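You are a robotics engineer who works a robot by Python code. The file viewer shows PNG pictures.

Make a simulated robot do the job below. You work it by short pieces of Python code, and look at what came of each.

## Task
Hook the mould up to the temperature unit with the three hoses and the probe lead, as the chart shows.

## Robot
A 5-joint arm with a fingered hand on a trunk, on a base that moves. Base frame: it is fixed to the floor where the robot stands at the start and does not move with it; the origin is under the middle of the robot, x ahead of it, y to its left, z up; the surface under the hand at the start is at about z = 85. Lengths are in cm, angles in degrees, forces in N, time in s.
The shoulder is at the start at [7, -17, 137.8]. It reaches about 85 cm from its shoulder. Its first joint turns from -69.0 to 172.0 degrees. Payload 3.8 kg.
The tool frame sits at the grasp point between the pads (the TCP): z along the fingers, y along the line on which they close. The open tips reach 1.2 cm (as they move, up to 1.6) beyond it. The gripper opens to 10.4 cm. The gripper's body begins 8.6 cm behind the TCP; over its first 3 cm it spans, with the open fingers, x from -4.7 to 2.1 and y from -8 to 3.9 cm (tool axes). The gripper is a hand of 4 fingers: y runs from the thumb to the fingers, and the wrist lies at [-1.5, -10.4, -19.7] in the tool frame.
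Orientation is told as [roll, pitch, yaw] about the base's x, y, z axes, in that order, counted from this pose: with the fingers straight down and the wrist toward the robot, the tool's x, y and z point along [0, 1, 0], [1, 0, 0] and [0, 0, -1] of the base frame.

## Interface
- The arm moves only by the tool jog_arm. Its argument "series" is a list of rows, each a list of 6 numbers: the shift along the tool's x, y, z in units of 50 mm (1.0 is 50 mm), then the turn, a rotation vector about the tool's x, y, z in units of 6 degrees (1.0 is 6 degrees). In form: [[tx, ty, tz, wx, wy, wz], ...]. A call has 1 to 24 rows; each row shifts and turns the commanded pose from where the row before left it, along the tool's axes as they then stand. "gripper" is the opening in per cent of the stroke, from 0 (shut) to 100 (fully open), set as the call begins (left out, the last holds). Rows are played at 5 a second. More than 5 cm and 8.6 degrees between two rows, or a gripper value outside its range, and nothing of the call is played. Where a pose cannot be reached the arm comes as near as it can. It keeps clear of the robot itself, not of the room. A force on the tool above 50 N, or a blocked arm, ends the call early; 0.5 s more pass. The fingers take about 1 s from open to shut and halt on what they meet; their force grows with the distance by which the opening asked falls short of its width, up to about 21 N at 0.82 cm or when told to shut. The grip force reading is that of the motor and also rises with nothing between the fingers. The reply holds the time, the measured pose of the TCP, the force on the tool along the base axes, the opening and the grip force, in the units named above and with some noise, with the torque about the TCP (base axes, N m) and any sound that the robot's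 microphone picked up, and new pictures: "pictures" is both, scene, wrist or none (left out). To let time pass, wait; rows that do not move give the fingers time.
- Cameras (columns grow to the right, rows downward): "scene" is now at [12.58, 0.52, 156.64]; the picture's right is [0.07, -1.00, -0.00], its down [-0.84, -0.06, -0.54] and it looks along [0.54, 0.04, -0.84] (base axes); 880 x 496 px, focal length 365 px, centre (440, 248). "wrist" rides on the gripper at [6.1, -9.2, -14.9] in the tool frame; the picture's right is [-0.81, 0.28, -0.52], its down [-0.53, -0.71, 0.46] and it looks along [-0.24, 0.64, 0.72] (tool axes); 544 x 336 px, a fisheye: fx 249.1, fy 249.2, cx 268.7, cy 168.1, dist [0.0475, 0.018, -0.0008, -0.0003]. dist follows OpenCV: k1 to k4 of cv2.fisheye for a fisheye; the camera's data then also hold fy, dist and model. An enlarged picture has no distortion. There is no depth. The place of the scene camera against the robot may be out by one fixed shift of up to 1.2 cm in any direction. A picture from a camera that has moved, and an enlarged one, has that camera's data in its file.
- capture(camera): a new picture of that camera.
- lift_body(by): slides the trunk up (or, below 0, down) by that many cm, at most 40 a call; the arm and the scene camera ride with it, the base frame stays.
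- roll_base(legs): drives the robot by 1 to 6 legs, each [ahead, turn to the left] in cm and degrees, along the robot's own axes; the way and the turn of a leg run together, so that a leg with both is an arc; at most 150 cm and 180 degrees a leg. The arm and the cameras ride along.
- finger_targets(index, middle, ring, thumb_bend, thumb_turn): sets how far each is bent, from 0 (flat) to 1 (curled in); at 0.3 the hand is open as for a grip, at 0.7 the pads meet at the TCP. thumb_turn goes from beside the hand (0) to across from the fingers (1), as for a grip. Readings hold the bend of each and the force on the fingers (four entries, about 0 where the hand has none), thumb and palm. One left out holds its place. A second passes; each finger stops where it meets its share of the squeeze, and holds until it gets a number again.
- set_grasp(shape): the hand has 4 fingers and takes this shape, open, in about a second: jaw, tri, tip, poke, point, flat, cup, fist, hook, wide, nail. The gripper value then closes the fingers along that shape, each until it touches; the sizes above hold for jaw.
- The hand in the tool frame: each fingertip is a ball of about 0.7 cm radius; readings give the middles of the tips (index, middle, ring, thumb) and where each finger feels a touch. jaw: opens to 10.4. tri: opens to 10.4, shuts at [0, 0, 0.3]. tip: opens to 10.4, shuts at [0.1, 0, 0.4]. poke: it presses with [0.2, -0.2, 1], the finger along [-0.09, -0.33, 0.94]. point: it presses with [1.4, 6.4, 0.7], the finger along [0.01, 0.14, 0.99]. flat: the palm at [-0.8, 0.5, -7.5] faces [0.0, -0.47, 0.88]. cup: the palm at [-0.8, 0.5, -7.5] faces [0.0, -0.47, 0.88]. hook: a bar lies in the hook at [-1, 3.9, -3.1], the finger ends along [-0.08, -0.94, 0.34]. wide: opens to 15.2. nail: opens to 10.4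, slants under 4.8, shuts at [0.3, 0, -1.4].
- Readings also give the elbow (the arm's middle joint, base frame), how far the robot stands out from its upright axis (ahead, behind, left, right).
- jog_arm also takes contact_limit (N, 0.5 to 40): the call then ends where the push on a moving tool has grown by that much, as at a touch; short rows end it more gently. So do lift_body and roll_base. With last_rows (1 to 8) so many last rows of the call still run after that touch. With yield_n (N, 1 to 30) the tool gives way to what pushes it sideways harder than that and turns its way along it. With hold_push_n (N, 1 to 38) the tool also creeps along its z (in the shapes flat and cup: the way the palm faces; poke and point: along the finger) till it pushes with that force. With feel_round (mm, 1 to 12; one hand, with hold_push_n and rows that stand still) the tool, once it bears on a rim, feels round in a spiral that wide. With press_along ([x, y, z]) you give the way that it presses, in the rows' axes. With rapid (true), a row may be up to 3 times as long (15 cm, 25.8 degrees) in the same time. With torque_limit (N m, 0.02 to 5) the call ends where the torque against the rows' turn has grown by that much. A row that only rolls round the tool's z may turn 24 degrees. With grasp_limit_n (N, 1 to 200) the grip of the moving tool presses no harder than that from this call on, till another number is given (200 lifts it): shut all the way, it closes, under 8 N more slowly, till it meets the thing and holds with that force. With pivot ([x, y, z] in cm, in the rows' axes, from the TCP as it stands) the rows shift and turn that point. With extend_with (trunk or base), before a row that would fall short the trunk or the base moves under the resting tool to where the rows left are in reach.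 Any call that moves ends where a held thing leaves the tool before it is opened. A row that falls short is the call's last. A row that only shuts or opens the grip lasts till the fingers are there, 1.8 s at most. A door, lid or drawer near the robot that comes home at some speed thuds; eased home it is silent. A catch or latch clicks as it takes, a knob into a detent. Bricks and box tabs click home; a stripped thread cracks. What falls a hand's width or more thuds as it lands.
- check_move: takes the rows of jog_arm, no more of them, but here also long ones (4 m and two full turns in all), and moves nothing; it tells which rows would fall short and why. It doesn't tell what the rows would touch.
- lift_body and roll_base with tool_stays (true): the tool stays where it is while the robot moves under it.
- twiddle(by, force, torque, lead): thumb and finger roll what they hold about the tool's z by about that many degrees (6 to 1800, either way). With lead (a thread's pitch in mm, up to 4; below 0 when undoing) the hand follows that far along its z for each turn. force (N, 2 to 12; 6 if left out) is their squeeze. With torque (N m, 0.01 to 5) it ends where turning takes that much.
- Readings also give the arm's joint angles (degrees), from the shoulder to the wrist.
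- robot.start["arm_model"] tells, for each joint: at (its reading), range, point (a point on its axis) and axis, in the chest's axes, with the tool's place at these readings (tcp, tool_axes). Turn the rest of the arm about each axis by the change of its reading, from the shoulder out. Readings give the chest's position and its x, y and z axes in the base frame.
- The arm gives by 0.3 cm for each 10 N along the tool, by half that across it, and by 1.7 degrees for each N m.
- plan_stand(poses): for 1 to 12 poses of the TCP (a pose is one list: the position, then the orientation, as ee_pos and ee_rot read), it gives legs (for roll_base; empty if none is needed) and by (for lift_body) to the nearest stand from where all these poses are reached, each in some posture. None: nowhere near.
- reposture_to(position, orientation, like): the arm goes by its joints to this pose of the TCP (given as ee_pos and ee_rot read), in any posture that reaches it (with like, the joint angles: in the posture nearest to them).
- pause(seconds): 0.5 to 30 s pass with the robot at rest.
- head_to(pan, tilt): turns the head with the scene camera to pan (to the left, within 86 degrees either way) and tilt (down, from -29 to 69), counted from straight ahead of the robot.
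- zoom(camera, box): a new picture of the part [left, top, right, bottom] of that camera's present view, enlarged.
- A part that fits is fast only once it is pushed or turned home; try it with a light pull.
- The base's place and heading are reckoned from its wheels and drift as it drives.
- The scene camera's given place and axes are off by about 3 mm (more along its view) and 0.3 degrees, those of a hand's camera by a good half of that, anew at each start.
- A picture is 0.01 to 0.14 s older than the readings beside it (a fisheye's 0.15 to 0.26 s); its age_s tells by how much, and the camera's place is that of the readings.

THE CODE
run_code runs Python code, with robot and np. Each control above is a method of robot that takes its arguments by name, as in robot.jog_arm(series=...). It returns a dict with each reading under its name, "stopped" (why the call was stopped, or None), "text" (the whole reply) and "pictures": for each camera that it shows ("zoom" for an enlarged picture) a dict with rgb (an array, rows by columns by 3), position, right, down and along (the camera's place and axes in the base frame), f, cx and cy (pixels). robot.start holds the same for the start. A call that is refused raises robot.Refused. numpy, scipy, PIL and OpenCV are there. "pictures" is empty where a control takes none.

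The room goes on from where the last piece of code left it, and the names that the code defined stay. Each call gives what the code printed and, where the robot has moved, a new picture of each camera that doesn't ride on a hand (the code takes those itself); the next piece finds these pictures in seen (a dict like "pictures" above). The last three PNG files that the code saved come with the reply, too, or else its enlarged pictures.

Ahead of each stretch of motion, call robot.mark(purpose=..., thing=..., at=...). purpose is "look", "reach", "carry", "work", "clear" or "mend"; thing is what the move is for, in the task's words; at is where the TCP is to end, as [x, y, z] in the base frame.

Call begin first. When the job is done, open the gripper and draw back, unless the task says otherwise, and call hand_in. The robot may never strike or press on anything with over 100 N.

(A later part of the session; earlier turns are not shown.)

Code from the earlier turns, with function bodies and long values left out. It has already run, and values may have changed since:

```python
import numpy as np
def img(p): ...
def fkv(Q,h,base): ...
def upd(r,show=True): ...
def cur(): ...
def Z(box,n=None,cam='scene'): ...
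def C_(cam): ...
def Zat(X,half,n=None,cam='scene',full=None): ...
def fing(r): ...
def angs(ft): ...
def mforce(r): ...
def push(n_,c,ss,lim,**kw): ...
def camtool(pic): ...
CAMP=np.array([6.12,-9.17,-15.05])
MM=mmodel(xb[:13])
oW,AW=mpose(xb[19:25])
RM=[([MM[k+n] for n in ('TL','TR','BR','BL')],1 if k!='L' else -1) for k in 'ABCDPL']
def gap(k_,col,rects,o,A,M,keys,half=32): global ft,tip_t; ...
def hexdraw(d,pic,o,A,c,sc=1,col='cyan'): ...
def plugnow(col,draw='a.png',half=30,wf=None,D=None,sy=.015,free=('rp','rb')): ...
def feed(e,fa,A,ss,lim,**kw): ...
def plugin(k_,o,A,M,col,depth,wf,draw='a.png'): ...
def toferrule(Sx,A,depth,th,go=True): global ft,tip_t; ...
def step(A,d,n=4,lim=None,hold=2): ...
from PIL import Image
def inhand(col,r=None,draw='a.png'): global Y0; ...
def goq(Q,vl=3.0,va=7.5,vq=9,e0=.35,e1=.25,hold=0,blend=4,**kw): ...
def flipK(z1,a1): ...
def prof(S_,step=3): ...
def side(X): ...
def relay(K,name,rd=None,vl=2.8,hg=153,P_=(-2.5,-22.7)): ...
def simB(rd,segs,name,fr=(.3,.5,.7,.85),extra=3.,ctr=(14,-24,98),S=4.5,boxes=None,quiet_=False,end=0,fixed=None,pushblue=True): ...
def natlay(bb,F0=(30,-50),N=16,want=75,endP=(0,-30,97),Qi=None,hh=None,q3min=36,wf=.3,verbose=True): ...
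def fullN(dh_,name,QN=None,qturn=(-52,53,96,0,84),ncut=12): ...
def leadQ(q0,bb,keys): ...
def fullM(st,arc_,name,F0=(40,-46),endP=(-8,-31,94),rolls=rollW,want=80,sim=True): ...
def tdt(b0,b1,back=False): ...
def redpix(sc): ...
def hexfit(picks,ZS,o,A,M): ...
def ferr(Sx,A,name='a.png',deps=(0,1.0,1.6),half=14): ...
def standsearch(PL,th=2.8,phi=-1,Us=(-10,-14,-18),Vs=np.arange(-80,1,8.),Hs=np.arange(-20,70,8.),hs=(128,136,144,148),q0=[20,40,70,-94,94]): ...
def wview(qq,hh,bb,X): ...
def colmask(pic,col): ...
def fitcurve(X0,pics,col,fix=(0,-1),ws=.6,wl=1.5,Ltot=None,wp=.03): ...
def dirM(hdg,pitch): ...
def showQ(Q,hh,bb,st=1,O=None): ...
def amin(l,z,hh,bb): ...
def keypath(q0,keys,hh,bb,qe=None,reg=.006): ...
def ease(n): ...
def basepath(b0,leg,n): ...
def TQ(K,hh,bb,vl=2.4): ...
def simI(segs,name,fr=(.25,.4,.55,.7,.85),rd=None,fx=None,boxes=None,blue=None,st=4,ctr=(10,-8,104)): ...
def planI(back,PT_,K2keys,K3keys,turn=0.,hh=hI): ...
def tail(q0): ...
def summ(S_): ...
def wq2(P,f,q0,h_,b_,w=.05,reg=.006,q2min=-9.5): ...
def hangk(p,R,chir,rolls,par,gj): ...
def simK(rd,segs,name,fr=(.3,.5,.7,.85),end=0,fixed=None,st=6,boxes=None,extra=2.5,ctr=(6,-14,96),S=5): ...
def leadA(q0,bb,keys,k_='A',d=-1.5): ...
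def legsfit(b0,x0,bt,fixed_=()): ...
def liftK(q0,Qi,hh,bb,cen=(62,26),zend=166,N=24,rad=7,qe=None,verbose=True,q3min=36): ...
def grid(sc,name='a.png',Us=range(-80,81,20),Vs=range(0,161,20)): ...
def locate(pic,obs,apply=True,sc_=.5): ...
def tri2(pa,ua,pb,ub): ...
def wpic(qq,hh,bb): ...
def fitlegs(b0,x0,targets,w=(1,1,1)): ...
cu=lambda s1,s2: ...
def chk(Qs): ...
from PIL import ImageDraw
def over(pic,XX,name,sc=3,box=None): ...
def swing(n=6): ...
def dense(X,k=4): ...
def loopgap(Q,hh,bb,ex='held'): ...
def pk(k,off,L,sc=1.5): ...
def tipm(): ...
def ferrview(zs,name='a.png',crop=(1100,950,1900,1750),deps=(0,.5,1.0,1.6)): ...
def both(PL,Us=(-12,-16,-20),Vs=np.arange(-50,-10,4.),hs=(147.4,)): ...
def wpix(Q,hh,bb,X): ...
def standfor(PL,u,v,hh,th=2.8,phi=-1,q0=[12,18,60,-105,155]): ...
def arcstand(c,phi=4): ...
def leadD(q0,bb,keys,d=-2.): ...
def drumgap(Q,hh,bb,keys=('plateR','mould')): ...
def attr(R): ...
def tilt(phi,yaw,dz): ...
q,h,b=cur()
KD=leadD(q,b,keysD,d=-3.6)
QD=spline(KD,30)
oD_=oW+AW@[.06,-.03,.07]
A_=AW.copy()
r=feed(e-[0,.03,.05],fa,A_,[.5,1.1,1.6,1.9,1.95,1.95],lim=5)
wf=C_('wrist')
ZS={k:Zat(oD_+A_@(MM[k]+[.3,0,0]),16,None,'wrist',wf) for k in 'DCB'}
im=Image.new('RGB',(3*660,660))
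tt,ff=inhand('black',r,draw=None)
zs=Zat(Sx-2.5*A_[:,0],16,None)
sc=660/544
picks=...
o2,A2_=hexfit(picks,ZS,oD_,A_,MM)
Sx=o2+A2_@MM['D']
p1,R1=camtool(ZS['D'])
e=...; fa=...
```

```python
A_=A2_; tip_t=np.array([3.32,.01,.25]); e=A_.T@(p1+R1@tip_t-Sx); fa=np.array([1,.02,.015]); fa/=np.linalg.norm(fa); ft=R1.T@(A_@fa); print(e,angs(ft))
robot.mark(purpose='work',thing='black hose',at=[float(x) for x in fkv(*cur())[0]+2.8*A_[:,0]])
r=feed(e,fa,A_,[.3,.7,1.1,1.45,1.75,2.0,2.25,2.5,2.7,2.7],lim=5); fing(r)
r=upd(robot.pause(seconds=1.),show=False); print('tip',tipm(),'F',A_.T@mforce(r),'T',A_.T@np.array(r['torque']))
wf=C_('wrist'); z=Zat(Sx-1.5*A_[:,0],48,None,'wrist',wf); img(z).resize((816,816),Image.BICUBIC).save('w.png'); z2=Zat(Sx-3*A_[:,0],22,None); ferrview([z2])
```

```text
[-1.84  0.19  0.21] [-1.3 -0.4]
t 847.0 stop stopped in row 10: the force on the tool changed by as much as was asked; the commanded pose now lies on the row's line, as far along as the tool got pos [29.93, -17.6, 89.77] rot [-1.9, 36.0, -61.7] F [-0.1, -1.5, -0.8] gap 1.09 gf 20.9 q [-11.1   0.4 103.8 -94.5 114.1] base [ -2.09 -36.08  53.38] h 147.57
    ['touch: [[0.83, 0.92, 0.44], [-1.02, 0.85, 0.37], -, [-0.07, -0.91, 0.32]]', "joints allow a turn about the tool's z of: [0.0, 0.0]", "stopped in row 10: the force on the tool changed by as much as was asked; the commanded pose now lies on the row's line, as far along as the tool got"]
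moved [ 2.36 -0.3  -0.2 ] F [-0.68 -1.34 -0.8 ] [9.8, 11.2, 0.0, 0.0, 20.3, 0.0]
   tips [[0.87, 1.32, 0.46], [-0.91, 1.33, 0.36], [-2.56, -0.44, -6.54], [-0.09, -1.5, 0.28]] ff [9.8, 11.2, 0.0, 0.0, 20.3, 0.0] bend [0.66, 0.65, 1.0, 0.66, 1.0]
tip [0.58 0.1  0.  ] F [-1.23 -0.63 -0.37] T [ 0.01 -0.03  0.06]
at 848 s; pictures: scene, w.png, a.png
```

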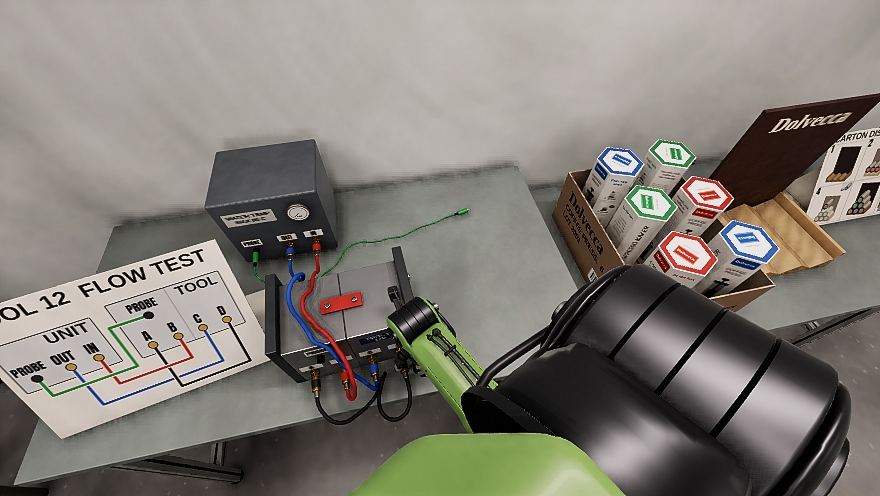

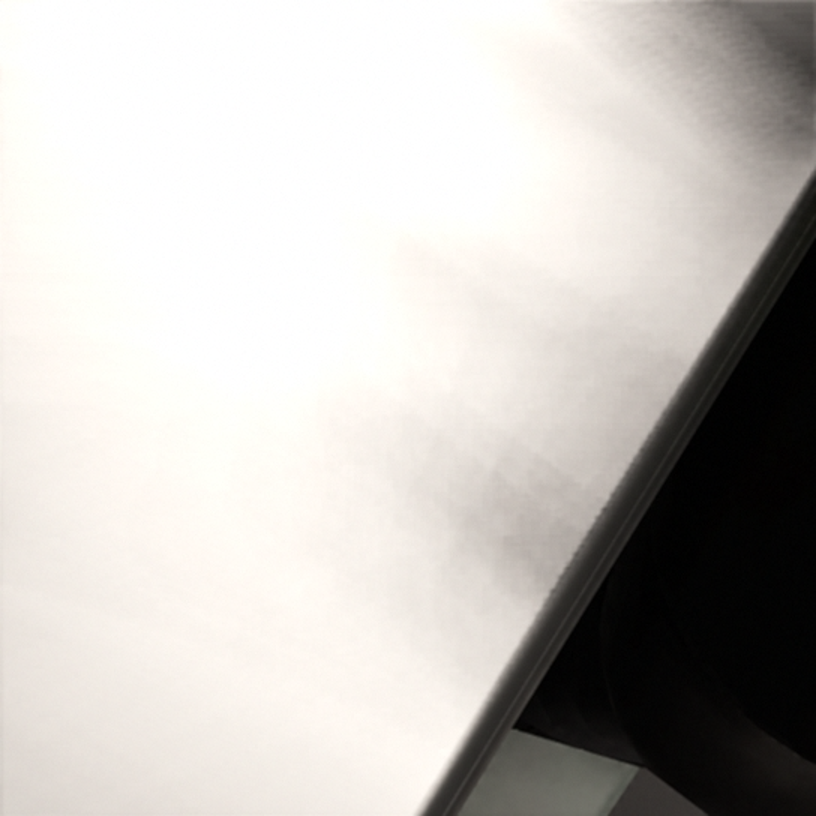

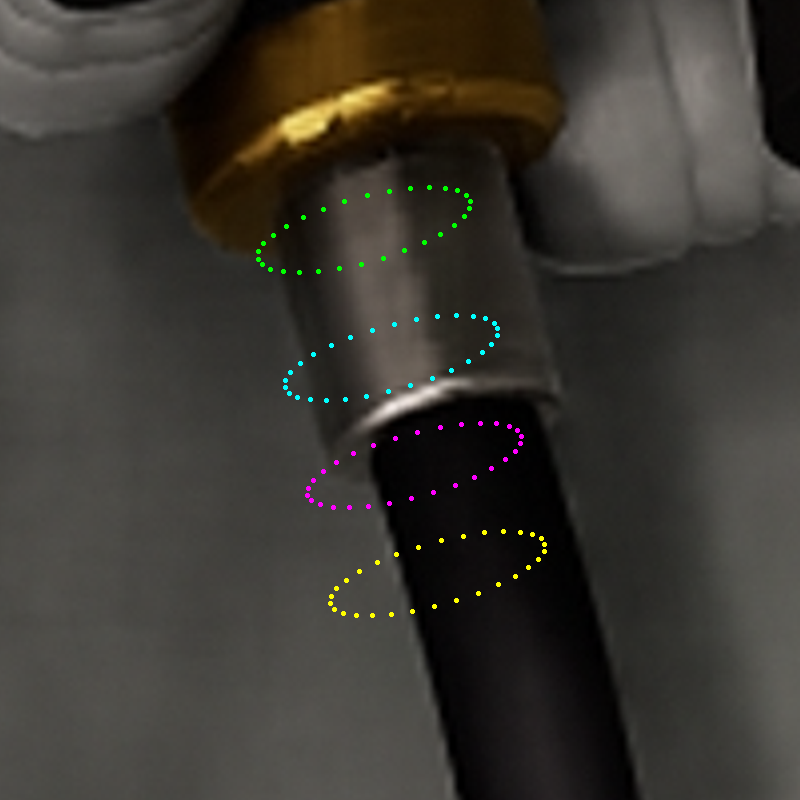

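```python
r=push(A_[:,0],A_@[0,.03,0],[.15,.35,.55,.72,.8,.8,.8],lim=9); fing(r)
print('tip',tipm(),'T',A_.T@np.array(r['torque'])); z3=Zat(Sx-3*A_[:,0],22,None); ferrview([z2,z3])
```

```text
t 849.6 stop None pos [30.36, -17.42, 89.69] rot [-2.1, 35.5, -61.9] F [-5.6, -3.7, 1.0] gap 1.03 gf 20.9 q [-10.    0.6 102.5 -94.8 114.1] base [ -2.2  -36.14  53.38] h 147.45
    ['mean force: [-5.1, -3.82, 0.77]', 'touch: [[0.92, 0.74, 0.45], [-0.87, 0.92, 0.35], -, [-0.11, -0.92, 0.26]]', "joints allow a turn about the tool's z of: [0.0, 0.0]"]
moved 0.36 0.00 -0.33 F along/left/up -6.2 -1.5 0.8 [10.7, 11.2, 0.1, 0.0, 21.2, 0.0]
   tips [[0.93, 1.21, 0.33], [-0.91, 1.33, 0.36], [-2.56, -0.44, -6.54], [-0.09, -1.5, 0.28]] ff [10.7, 11.2, 0.1, 0.0, 21.2, 0.0] bend [0.66, 0.65, 1.0, 0.66, 1.0]
tip [ 0.87  0.23 -0.2 ] T [ 0.02 -0.03  0.02]
at 850 s; pictures: scene, a.png
```

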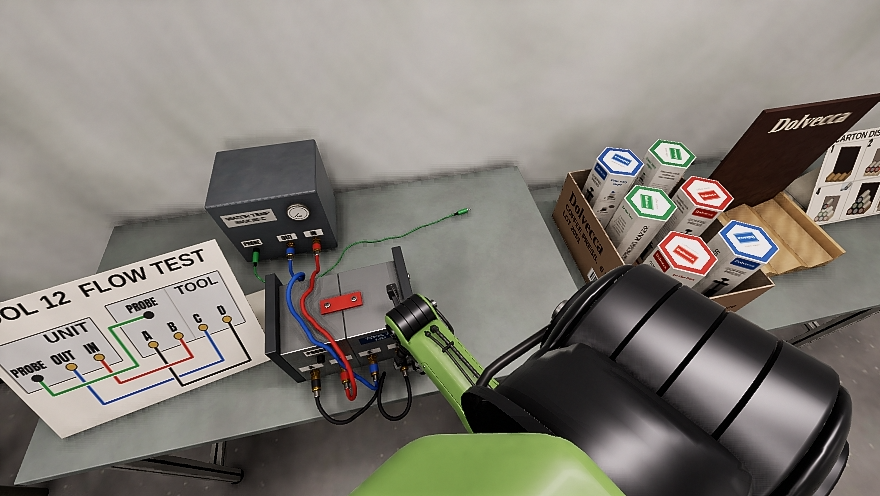

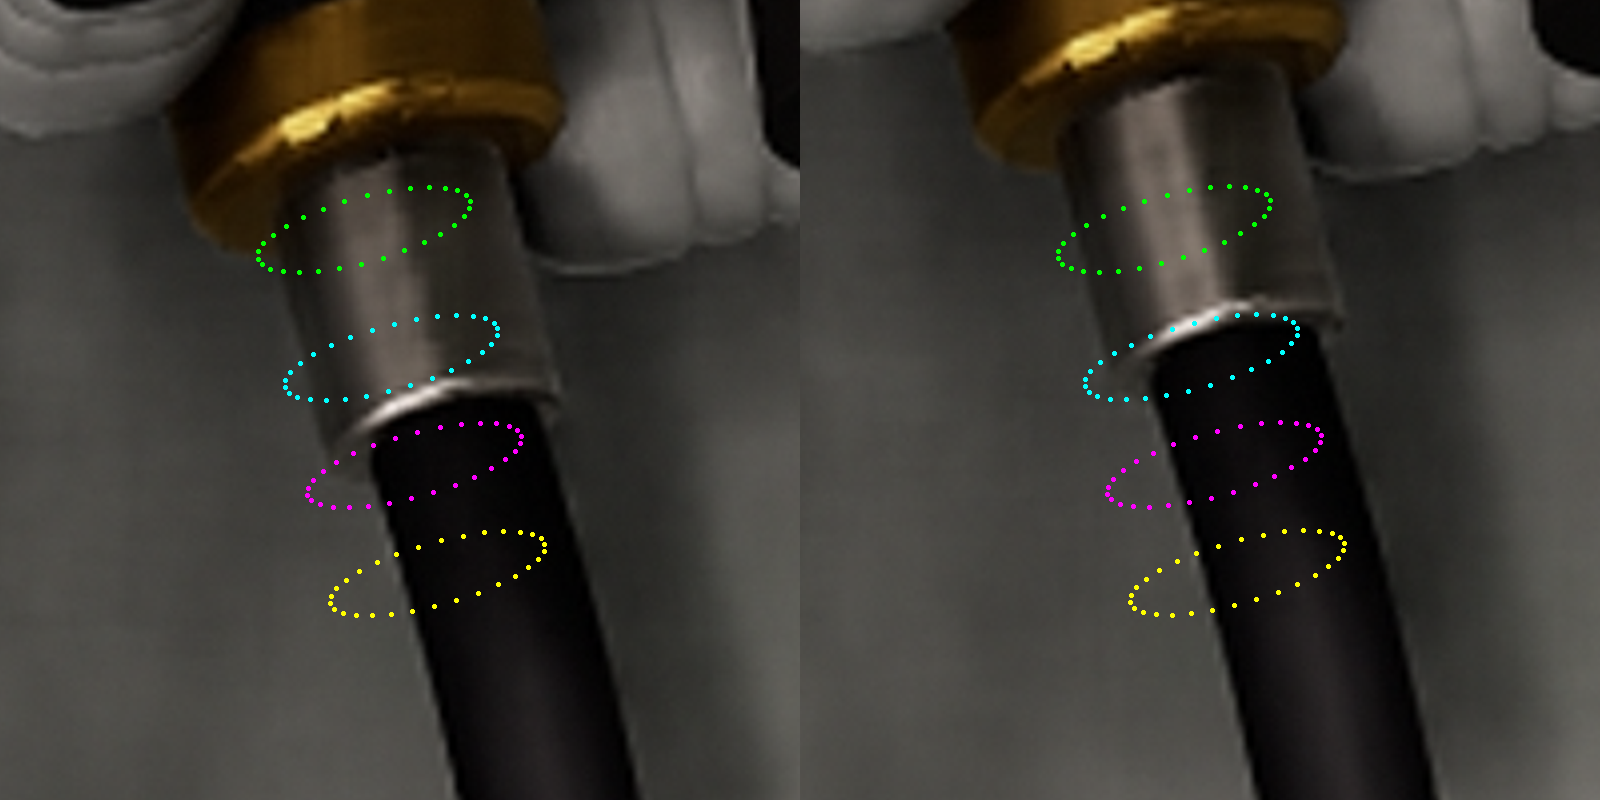

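```python
r=step(A_,[-.52,-.05,.06],n=2); print('tip',tipm(),'T',A_.T@np.array(r['torque']))
z4=Zat(Sx-3*A_[:,0],22,None); ferrview([z3,z4])
PIN=np.array([.55,.5,.3]); toferrule(Sx,A_,.9,1,go=False)
```

```text
t 850.7 stop None pos [30.26, -17.47, 89.73] rot [-2.0, 35.7, -61.8] F [-2.1, -1.5, -0.9] gap 1.02 gf 21.5 q [-10.5   0.5 103.3 -94.8 114.1] base [ -1.97 -36.05  53.38] h 147.56
    ['mean force: [-1.39, -1.25, -1.57]', 'touch: [[0.94, 0.79, 0.48], [-0.83, 0.93, 0.36], -, [0.05, -0.89, 0.35]]', "joints allow a turn about the tool's z of: [0.0, 0.0]"]
cmd [-0.52 -0.05  0.06] moved [ 0.05 -0.01  0.31] F [-1.77 -0.61 -1.57] ff 10.7 20.6 [0.87, 1.27, 0.31] [0.0, -1.4, 0.33]
tip [0.92 0.06 0.06] T [0.01 0.01 0.02]
[-2.41  0.33  0.19] [-16.29  -1.03 107.96 -90.25 114.71] [23.1  0.1 38.5] {'table': (2.6, (1, 16)), 'mould': (1.2, (0, 9)), 'plateR': (1.5, (0, 2)), 'sC': (3.5, (0, 18)), 'sD': (0.9, (0, 16)), 'pC': (2.8, (6, 18)), 'blue1': (3.5, (6, 18)), 'apron': (5.7, (1, 16))}
at 851 s; pictures: scene, a.png
```

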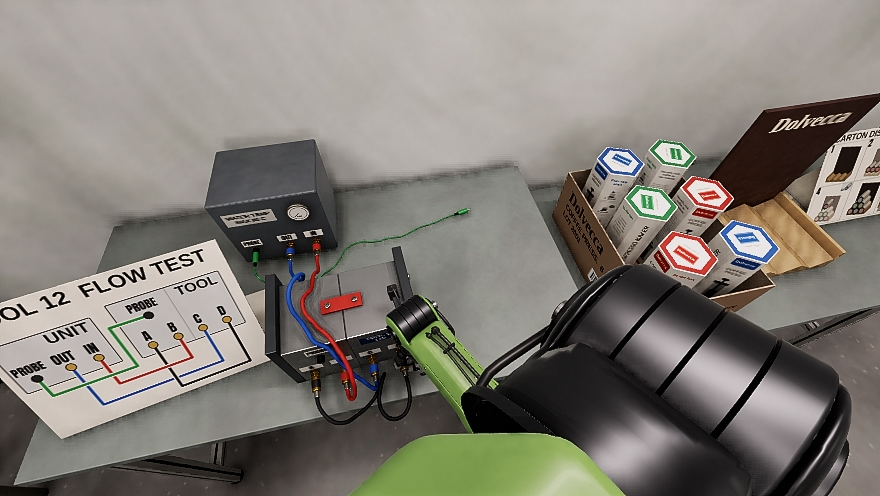

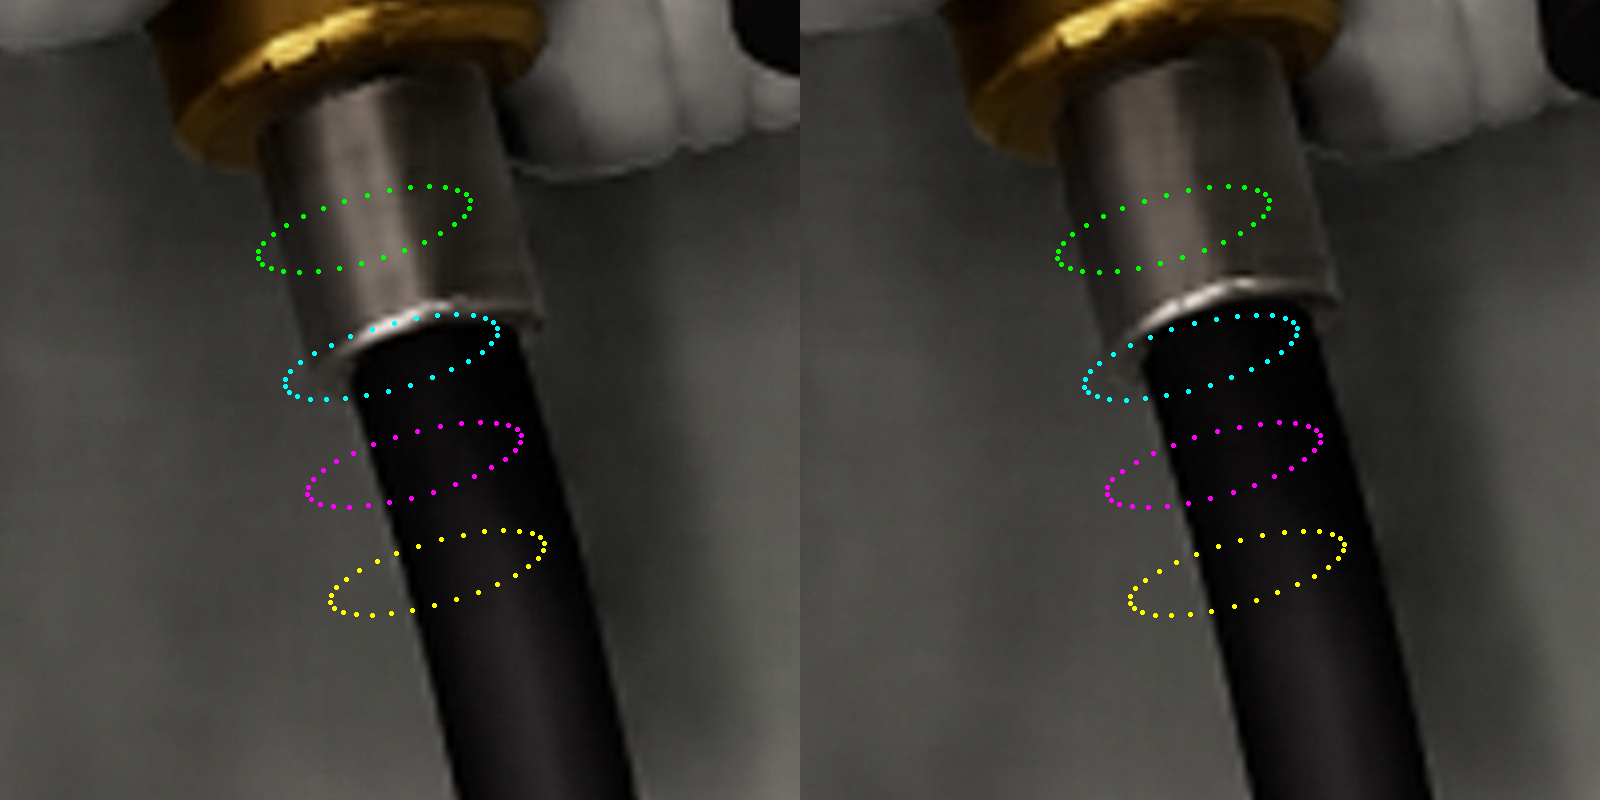

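```python
r=toferrule(Sx,A_,.92,1); print('PIN at',tipm(),'F',A_.T@mforce(r))
wf=C_('wrist'); z5=Zat(Sx-3*A_[:,0],22,None); ferrview([z4,z5],'b.png')
tt_,ff_=plugin('D',o2,A2_,MM,'black',.95,wf,draw='a.png'); print('ferrule in tool',tt_-5.15*ff_); Image.open('a.png').save('a.png')
```

```text
[-2.39  0.33  0.19] [-16.26  -1.02 107.94 -90.27 114.71] [23.1  0.1 38.4] {'table': (2.6, (1, 16)), 'mould': (1.2, (0, 9)), 'plateR': (1.5, (0, 2)), 'sC': (3.5, (0, 18)), 'sD': (0.9, (0, 16)), 'pC': (2.7, (6, 18)), 'blue1': (3.5, (6, 18)), 'apron': (5.7, (1, 16))}
t 853.9 stop None pos [27.92, -18.39, 90.03] rot [1.1, 38.6, -60.9] F [-0.1, 0.9, -0.7] gap 2.65 gf 0.0 q [-16.3  -1.  107.8 -90.2 114.7] base [ -1.96 -36.04  53.38] h 147.56
    ['mean force: [0.25, 0.2, 0.15]', "joints allow a turn about the tool's z of: [0.0, 0.0]"]
   tips [[0.88, 2.12, 0.38], [-0.74, 2.19, 0.38], [-2.46, -0.73, -5.55], [0.02, -2.31, 0.28]] ff [0.0, 0.0, 0.0, 0.0, 0.0, 0.0] bend [0.59, 0.59, 0.95, 0.6, 1.0]
PIN at [-4.26  0.01 -0.09] F [0.31 0.09 0.15]
  edges {'sil': 24, 'band': 46, 'tip': 0} med res 0.003 cm sd depth 0.050
  tip in tool [5.67 0.45 0.58] [ 0.9 -2. ] tip-socket [ 0.86  0.17 -0.2 ] dir [1.   0.03 0.02]
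ferrule in tool [0.53 0.63 0.5 ]
at 854 s; pictures: scene, b.png, a.png
```

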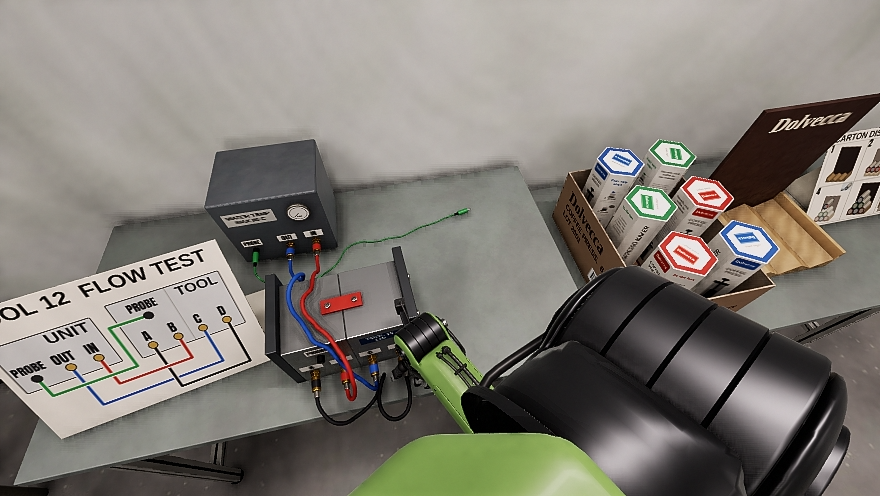

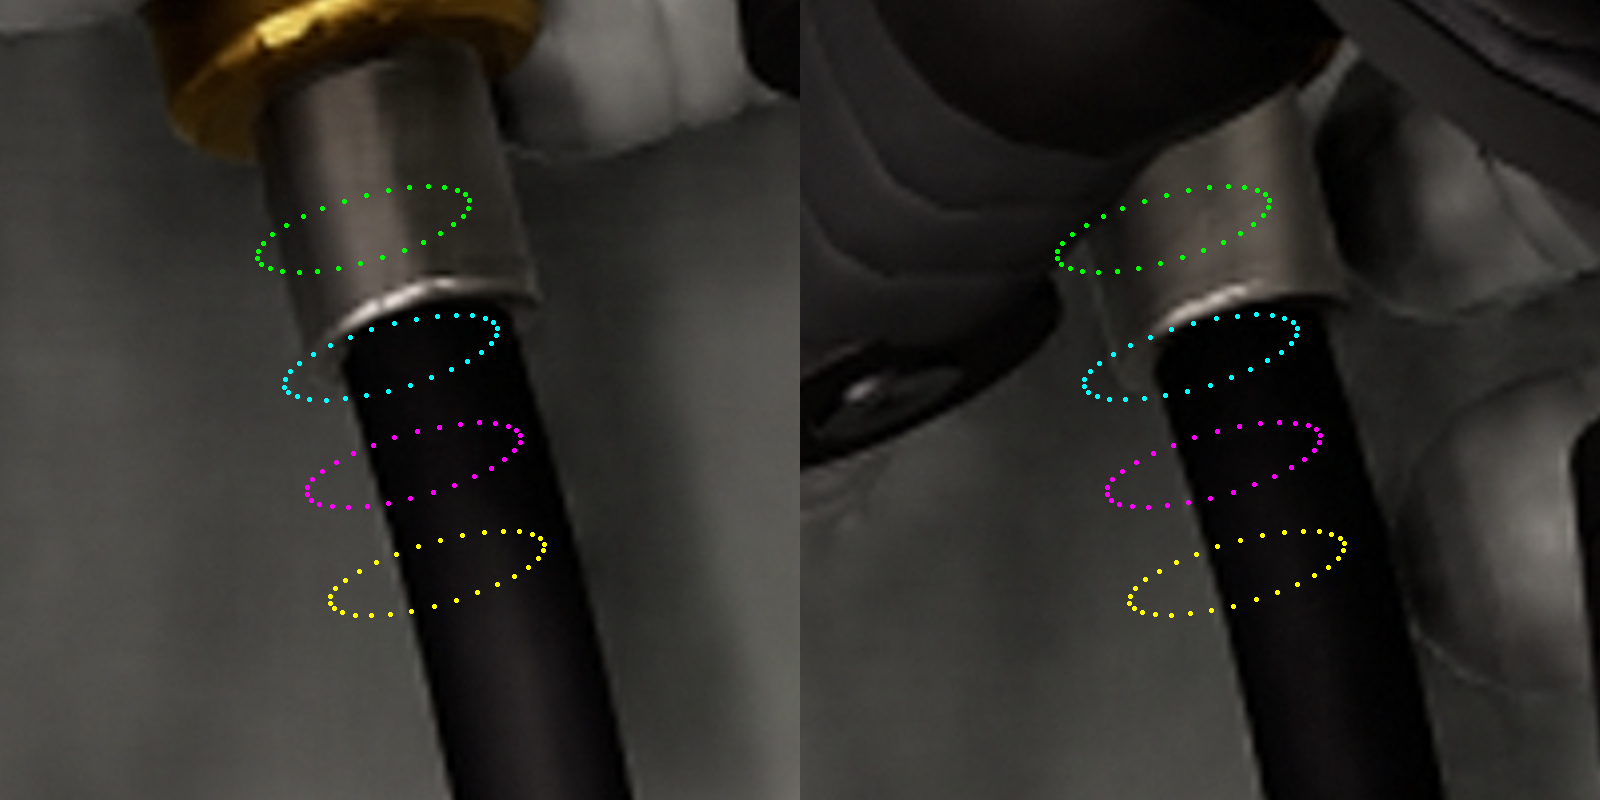

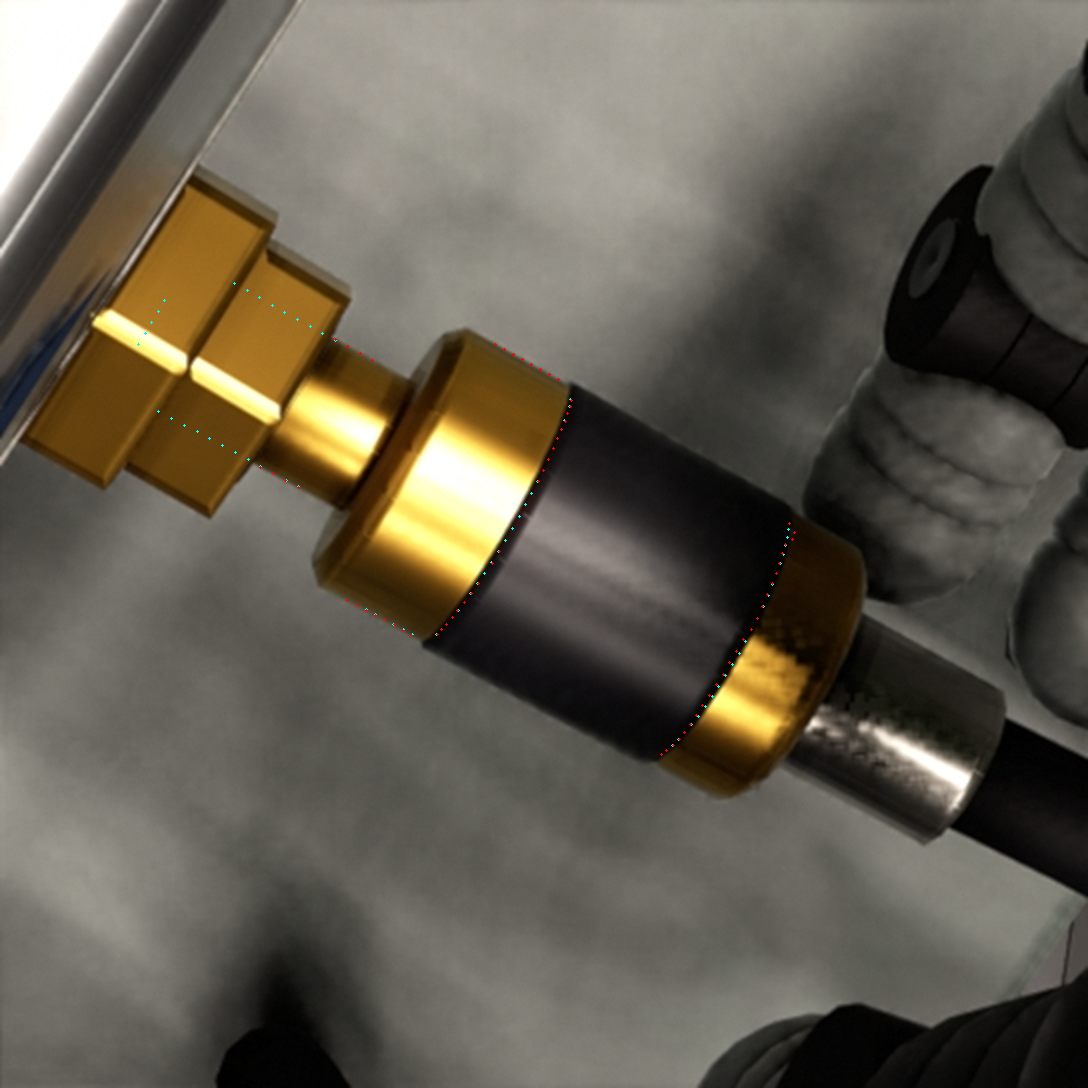

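```python
r=upd(robot.finger_targets(index=.83,middle=.57,thumb_bend=.77,thumb_turn=.945)); fing(r); print(A_.T@mforce(r))
wf=C_('wrist'); tt_,ff_=plugin('D',o2,A2_,MM,'black',.95,wf,draw='a.png'); print('ferrule in tool',tt_-5.15*ff_); Image.open('a.png').save('a.png')
```

```text
t 855.1 stop None pos [27.81, -18.12, 90.03] rot [1.2, 38.5, -60.8] F [-4.1, 2.4, -0.3] gap 0.51 gf 12.6 q [-16.2  -1.1 107.8 -90.1 114.6] base [ -2.06 -36.    53.39] h 147.47
    ['mean force: [-1.27, 0.82, -0.03]', 'touch: [[0.72, 1.16, 0.27], -, -, [0.72, 0.03, 0.1]]']
   tips [[0.72, 1.58, 0.38], [-1.08, 2.46, 0.4], [-2.46, -0.73, -5.55], [0.59, -0.35, 0.22]] ff [10.0, 0.1, 0.0, 0.1, 14.4, 0.0] bend [0.63, 0.56, 0.95, 0.73, 0.99]
[-0.85  1.25 -0.03]
  edges {'sil': 6, 'band': 29, 'tip': 0} med res 0.007 cm sd depth 0.118
  tip in tool [5.69 0.88 0.61] [ 6.7 -6.6] tip-socket [ 0.79  0.13 -0.49] dir [ 0.99  0.16 -0.  ]
ferrule in tool [0.61 1.48 0.01]
at 855 s; pictures: scene, a.png
```

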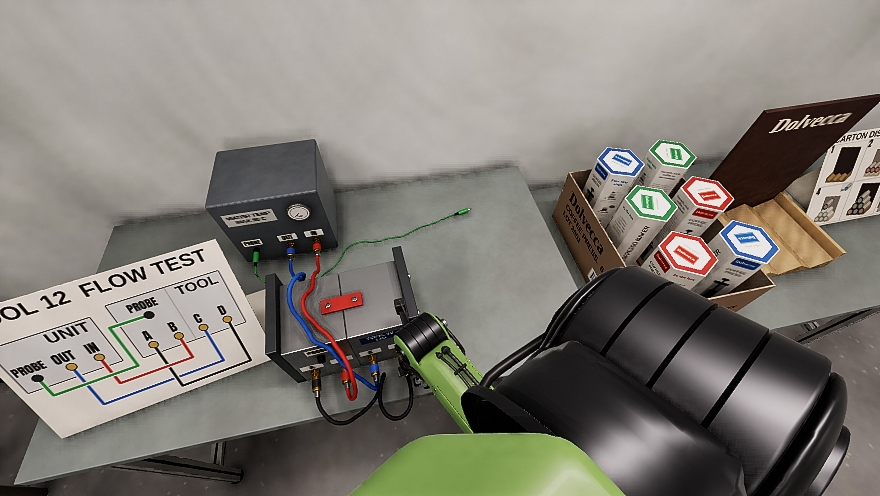

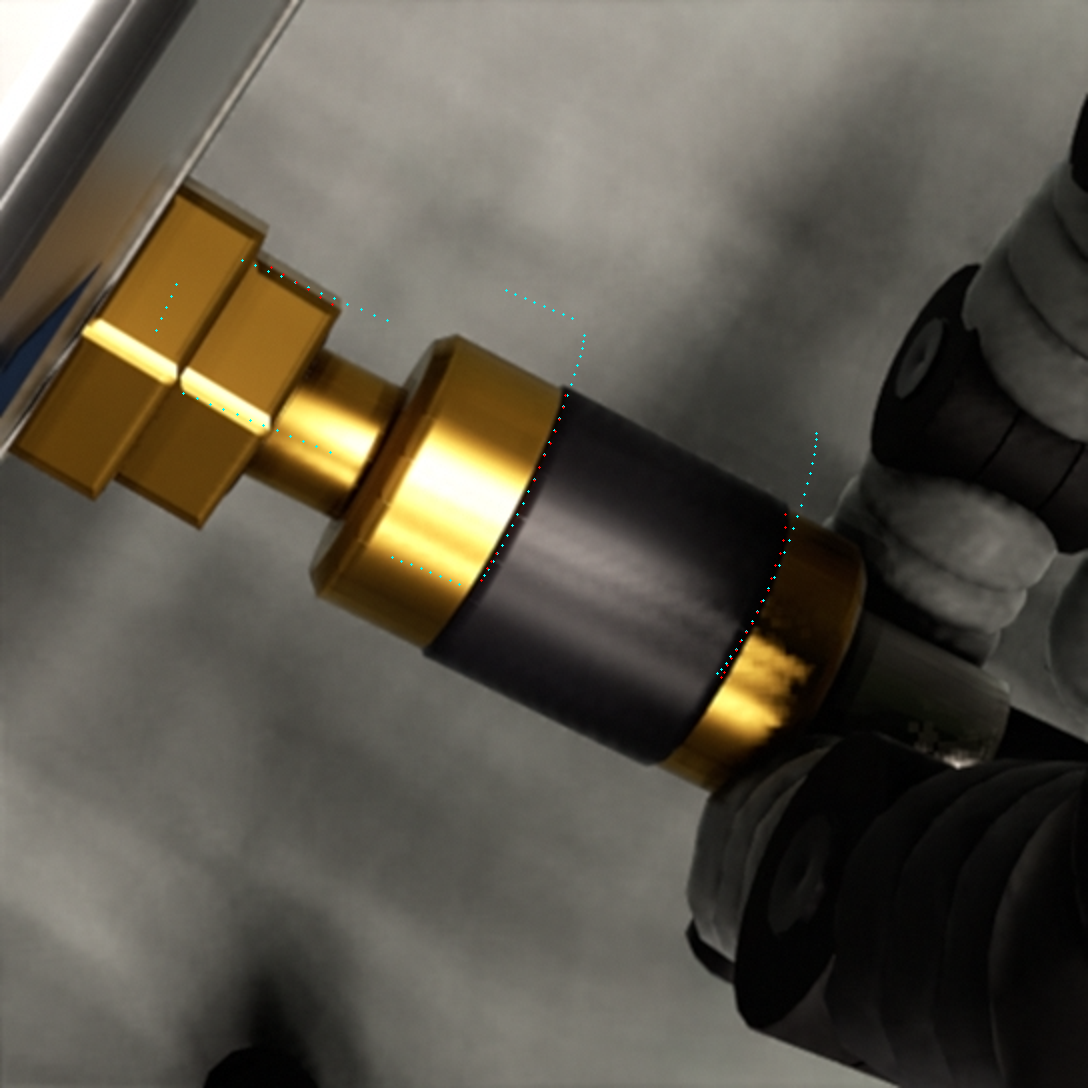

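```python
r=step(A_,[1.0,.27,.12],lim=20); fing(r)
wf=C_('wrist'); zz=Zat(Sx-2.5*A_[:,0],48,None,'wrist',wf); img(zz).resize((816,816),Image.BICUBIC).save('w.png')
```

```text
t 856.7 stop None pos [28.03, -18.09, 89.93] rot [0.6, 38.1, -61.4] F [-14.2, -4.3, -0.1] gap 0.44 gf 15.3 q [-15.1  -0.9 106.9 -91.2 114.8] base [ -2.4  -36.09  53.38] h 147.45
    ['mean force: [-13.62, -3.88, 0.14]', 'touch: [[0.74, 1.28, 0.22], -, -, [0.79, 0.06, 0.18]]', "joints allow a turn about the tool's z of: [0.0, 0.0]"]
cmd [1.   0.27 0.12] moved [ 0.    0.05 -0.11] F [-14.05   1.77   0.16] ff 12.7 18.5 [0.72, 1.58, 0.38] [0.63, -0.2, 0.13]
   tips [[0.72, 1.58, 0.38], [-1.08, 2.46, 0.4], [-2.46, -0.73, -5.55], [0.63, -0.2, 0.13]] ff [12.7, 0.1, 0.0, 0.0, 18.5, 0.1] bend [0.63, 0.56, 0.95, 0.73, 0.99]
at 857 s; pictures: scene, w.png
```

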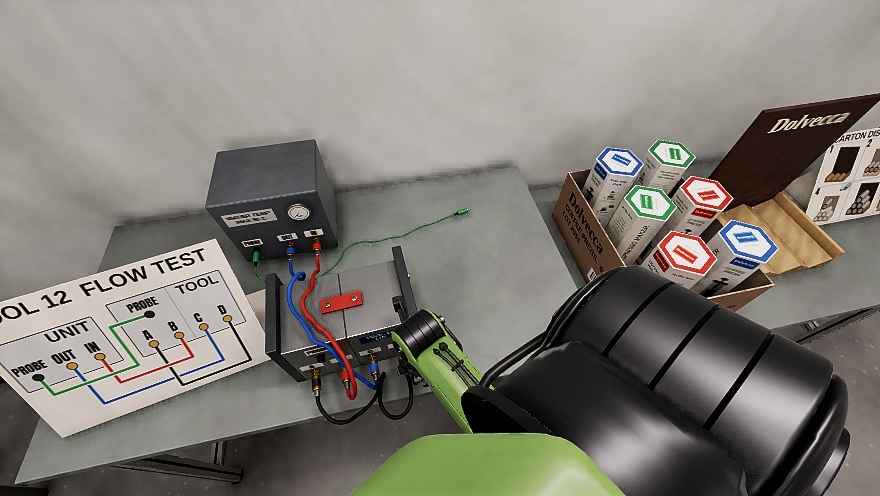

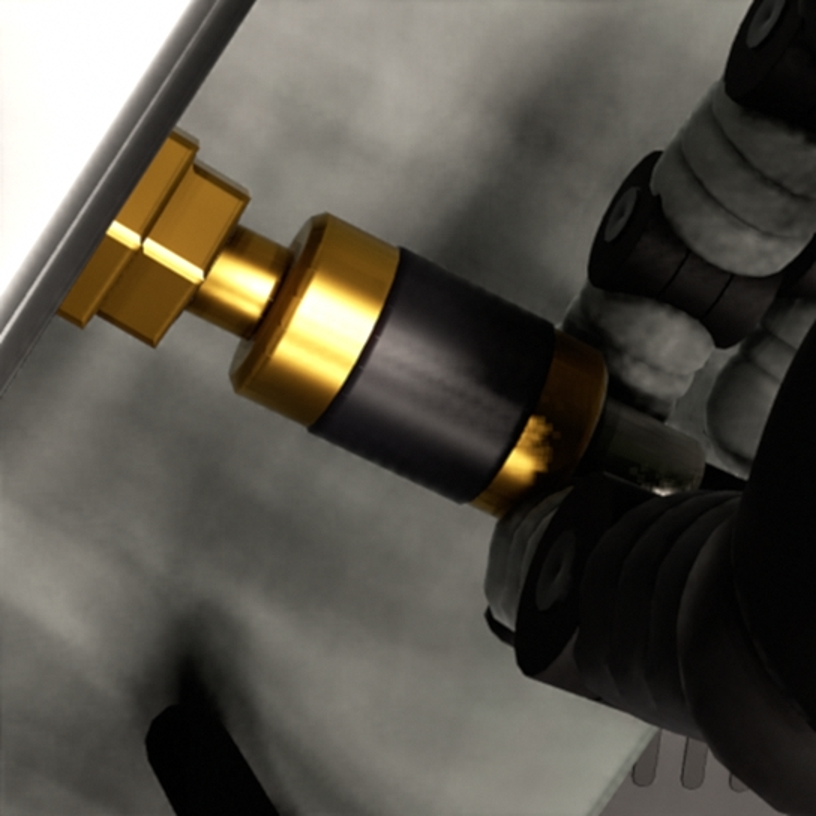

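```python
r=step(A_,[1.3,.27,.08],lim=24); fing(r)
wf=C_('wrist'); zz=Zat(Sx-2.5*A_[:,0],48,None,'wrist',wf); img(zz).resize((816,816),Image.BICUBIC).save('w.png'); z6=Zat(Sx-3*A_[:,0],22,None); ferrview([z5,z6],'b.png')
```

```text
t 858.1 stop None pos [28.5, -17.61, 90.16] rot [-0.1, 37.7, -61.7] F [-20.9, -8.1, -0.8] gap 0.44 gf 18.1 q [-13.3  -0.8 105.5 -92.1 114.9] base [ -2.63 -36.29  53.38] h 147.5
    ['mean force: [-20.6, -8.22, 0.27]', 'touch: [[0.78, 1.42, 0.33], -, -, [0.86, 0.14, 0.19]]', "joints allow a turn about the tool's z of: [0.0, 0.0]", 'heard: snap']
cmd [1.3  0.27 0.08] moved [0.53 0.23 0.04] F [-22.17   0.51   0.31] ff 14.8 21.2 [0.65, 1.67, 0.4] [0.62, -0.26, 0.14]
   tips [[0.65, 1.67, 0.4], [-1.08, 2.46, 0.4], [-2.46, -0.73, -5.55], [0.62, -0.26, 0.14]] ff [14.8, 0.0, 0.0, 0.1, 21.2, 0.1] bend [0.63, 0.56, 0.95, 0.74, 0.99]
at 858 s; pictures: scene, w.png, b.png
```

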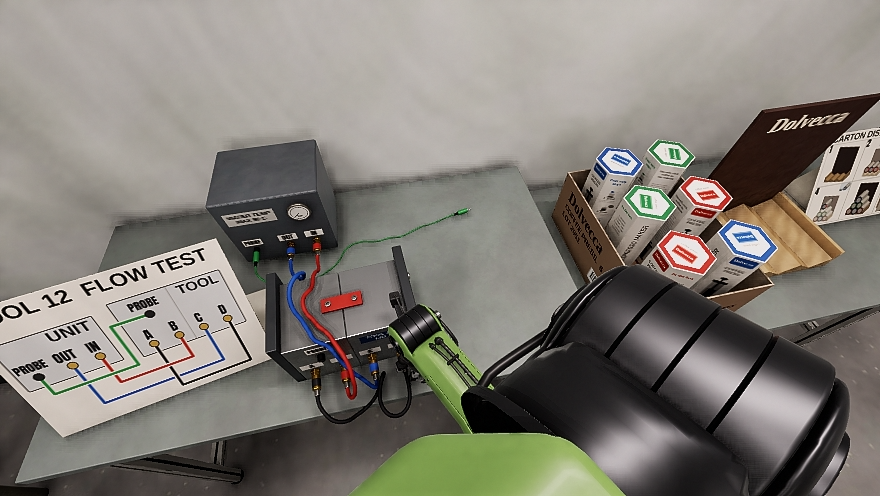

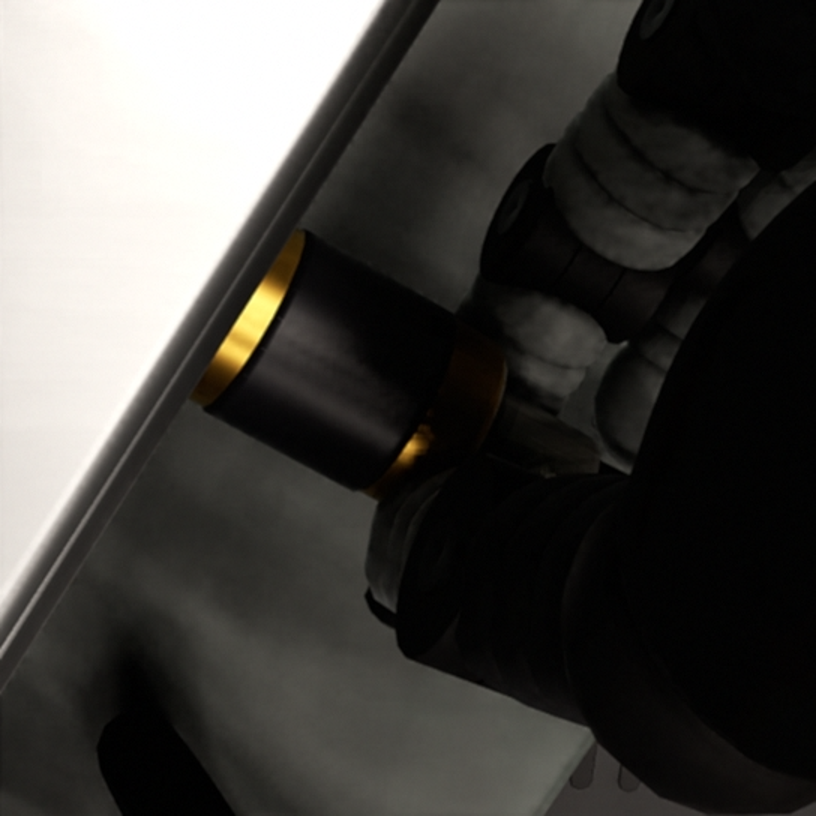

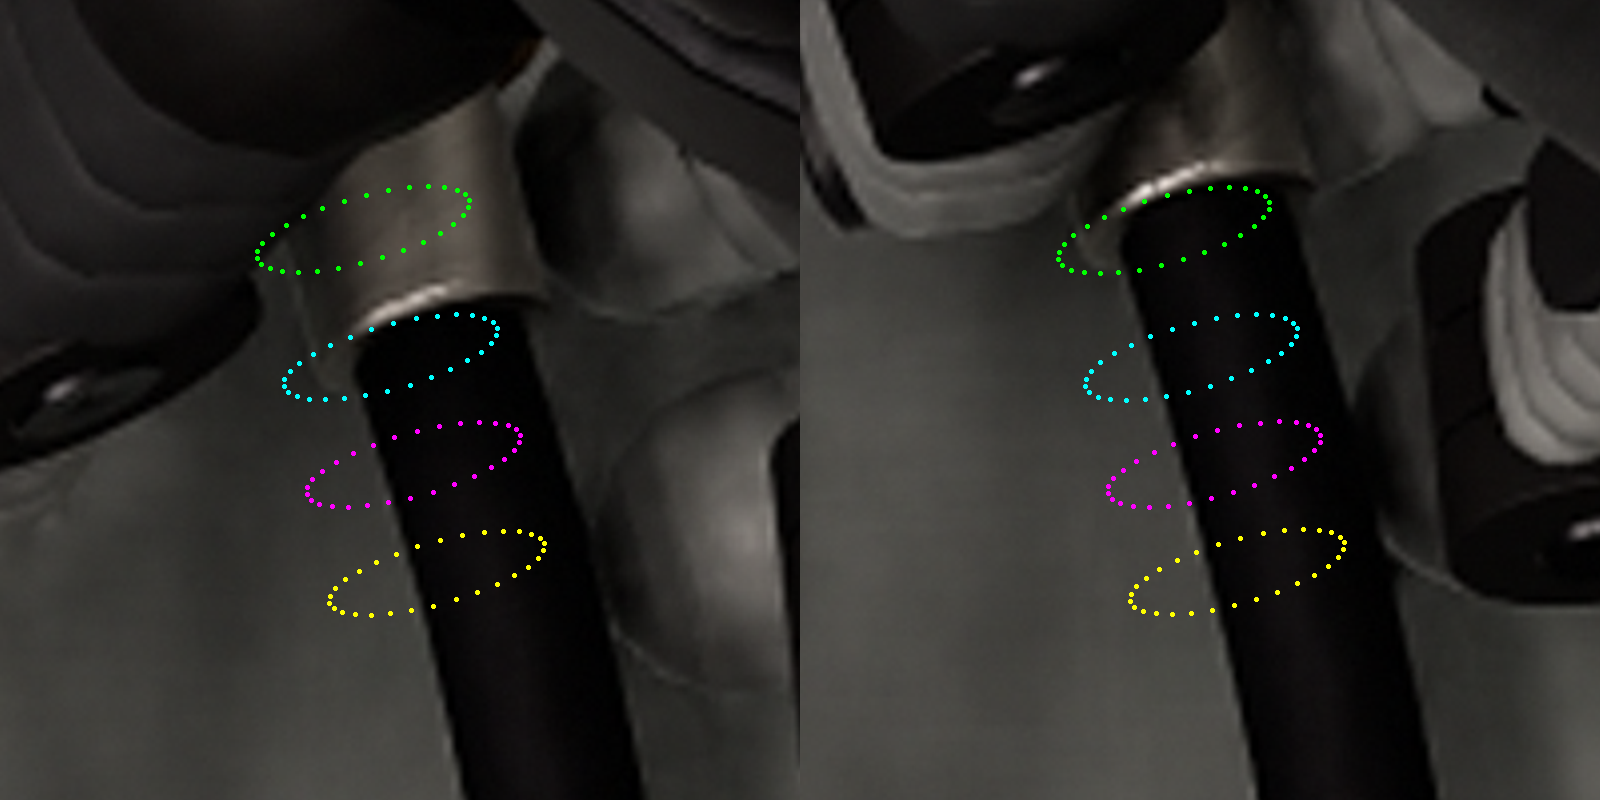

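```python
r=step(A_,[-2.25,-.08,-.03],n=4); fing(r)
wf=C_('wrist'); zz=Zat(Sx-2.5*A_[:,0],48,None,'wrist',wf); img(zz).resize((816,816),Image.BICUBIC).save('w.png')
zg=Z([240,170,500,320],'a.png'); zg2=Z([440,195,490,225],'b.png')
```

```text
t 859.8 stop None pos [27.82, -17.63, 90.08] rot [1.7, 39.2, -60.4] F [0.3, 5.1, -2.2] gap 0.39 gf 11.5 q [-16.1  -1.5 107.9 -89.6 114.4] base [ -2.14 -36.11  53.38] h 147.49
    ['mean force: [-1.54, 4.35, -1.31]', 'touch: [[0.8, 1.36, 0.13], -, -, [1.46, 0.32, 0.01]]', "joints allow a turn about the tool's z of: [0.0, 0.0]"]
cmd [-2.25 -0.08 -0.03] moved [-0.49  0.11  0.24] F [ 0.28  4.6  -1.31] ff 8.8 14.8 [0.76, 1.72, 0.46] [1.25, -0.1, 0.11]
   tips [[0.76, 1.72, 0.46], [-1.08, 2.46, 0.4], [-2.46, -0.73, -5.55], [1.25, -0.1, 0.11]] ff [8.8, 0.0, 0.0, 0.0, 14.8, 0.0] bend [0.62, 0.56, 0.95, 0.74, 0.96]
at 860 s; pictures: scene, w.png, a.png, b.png
```

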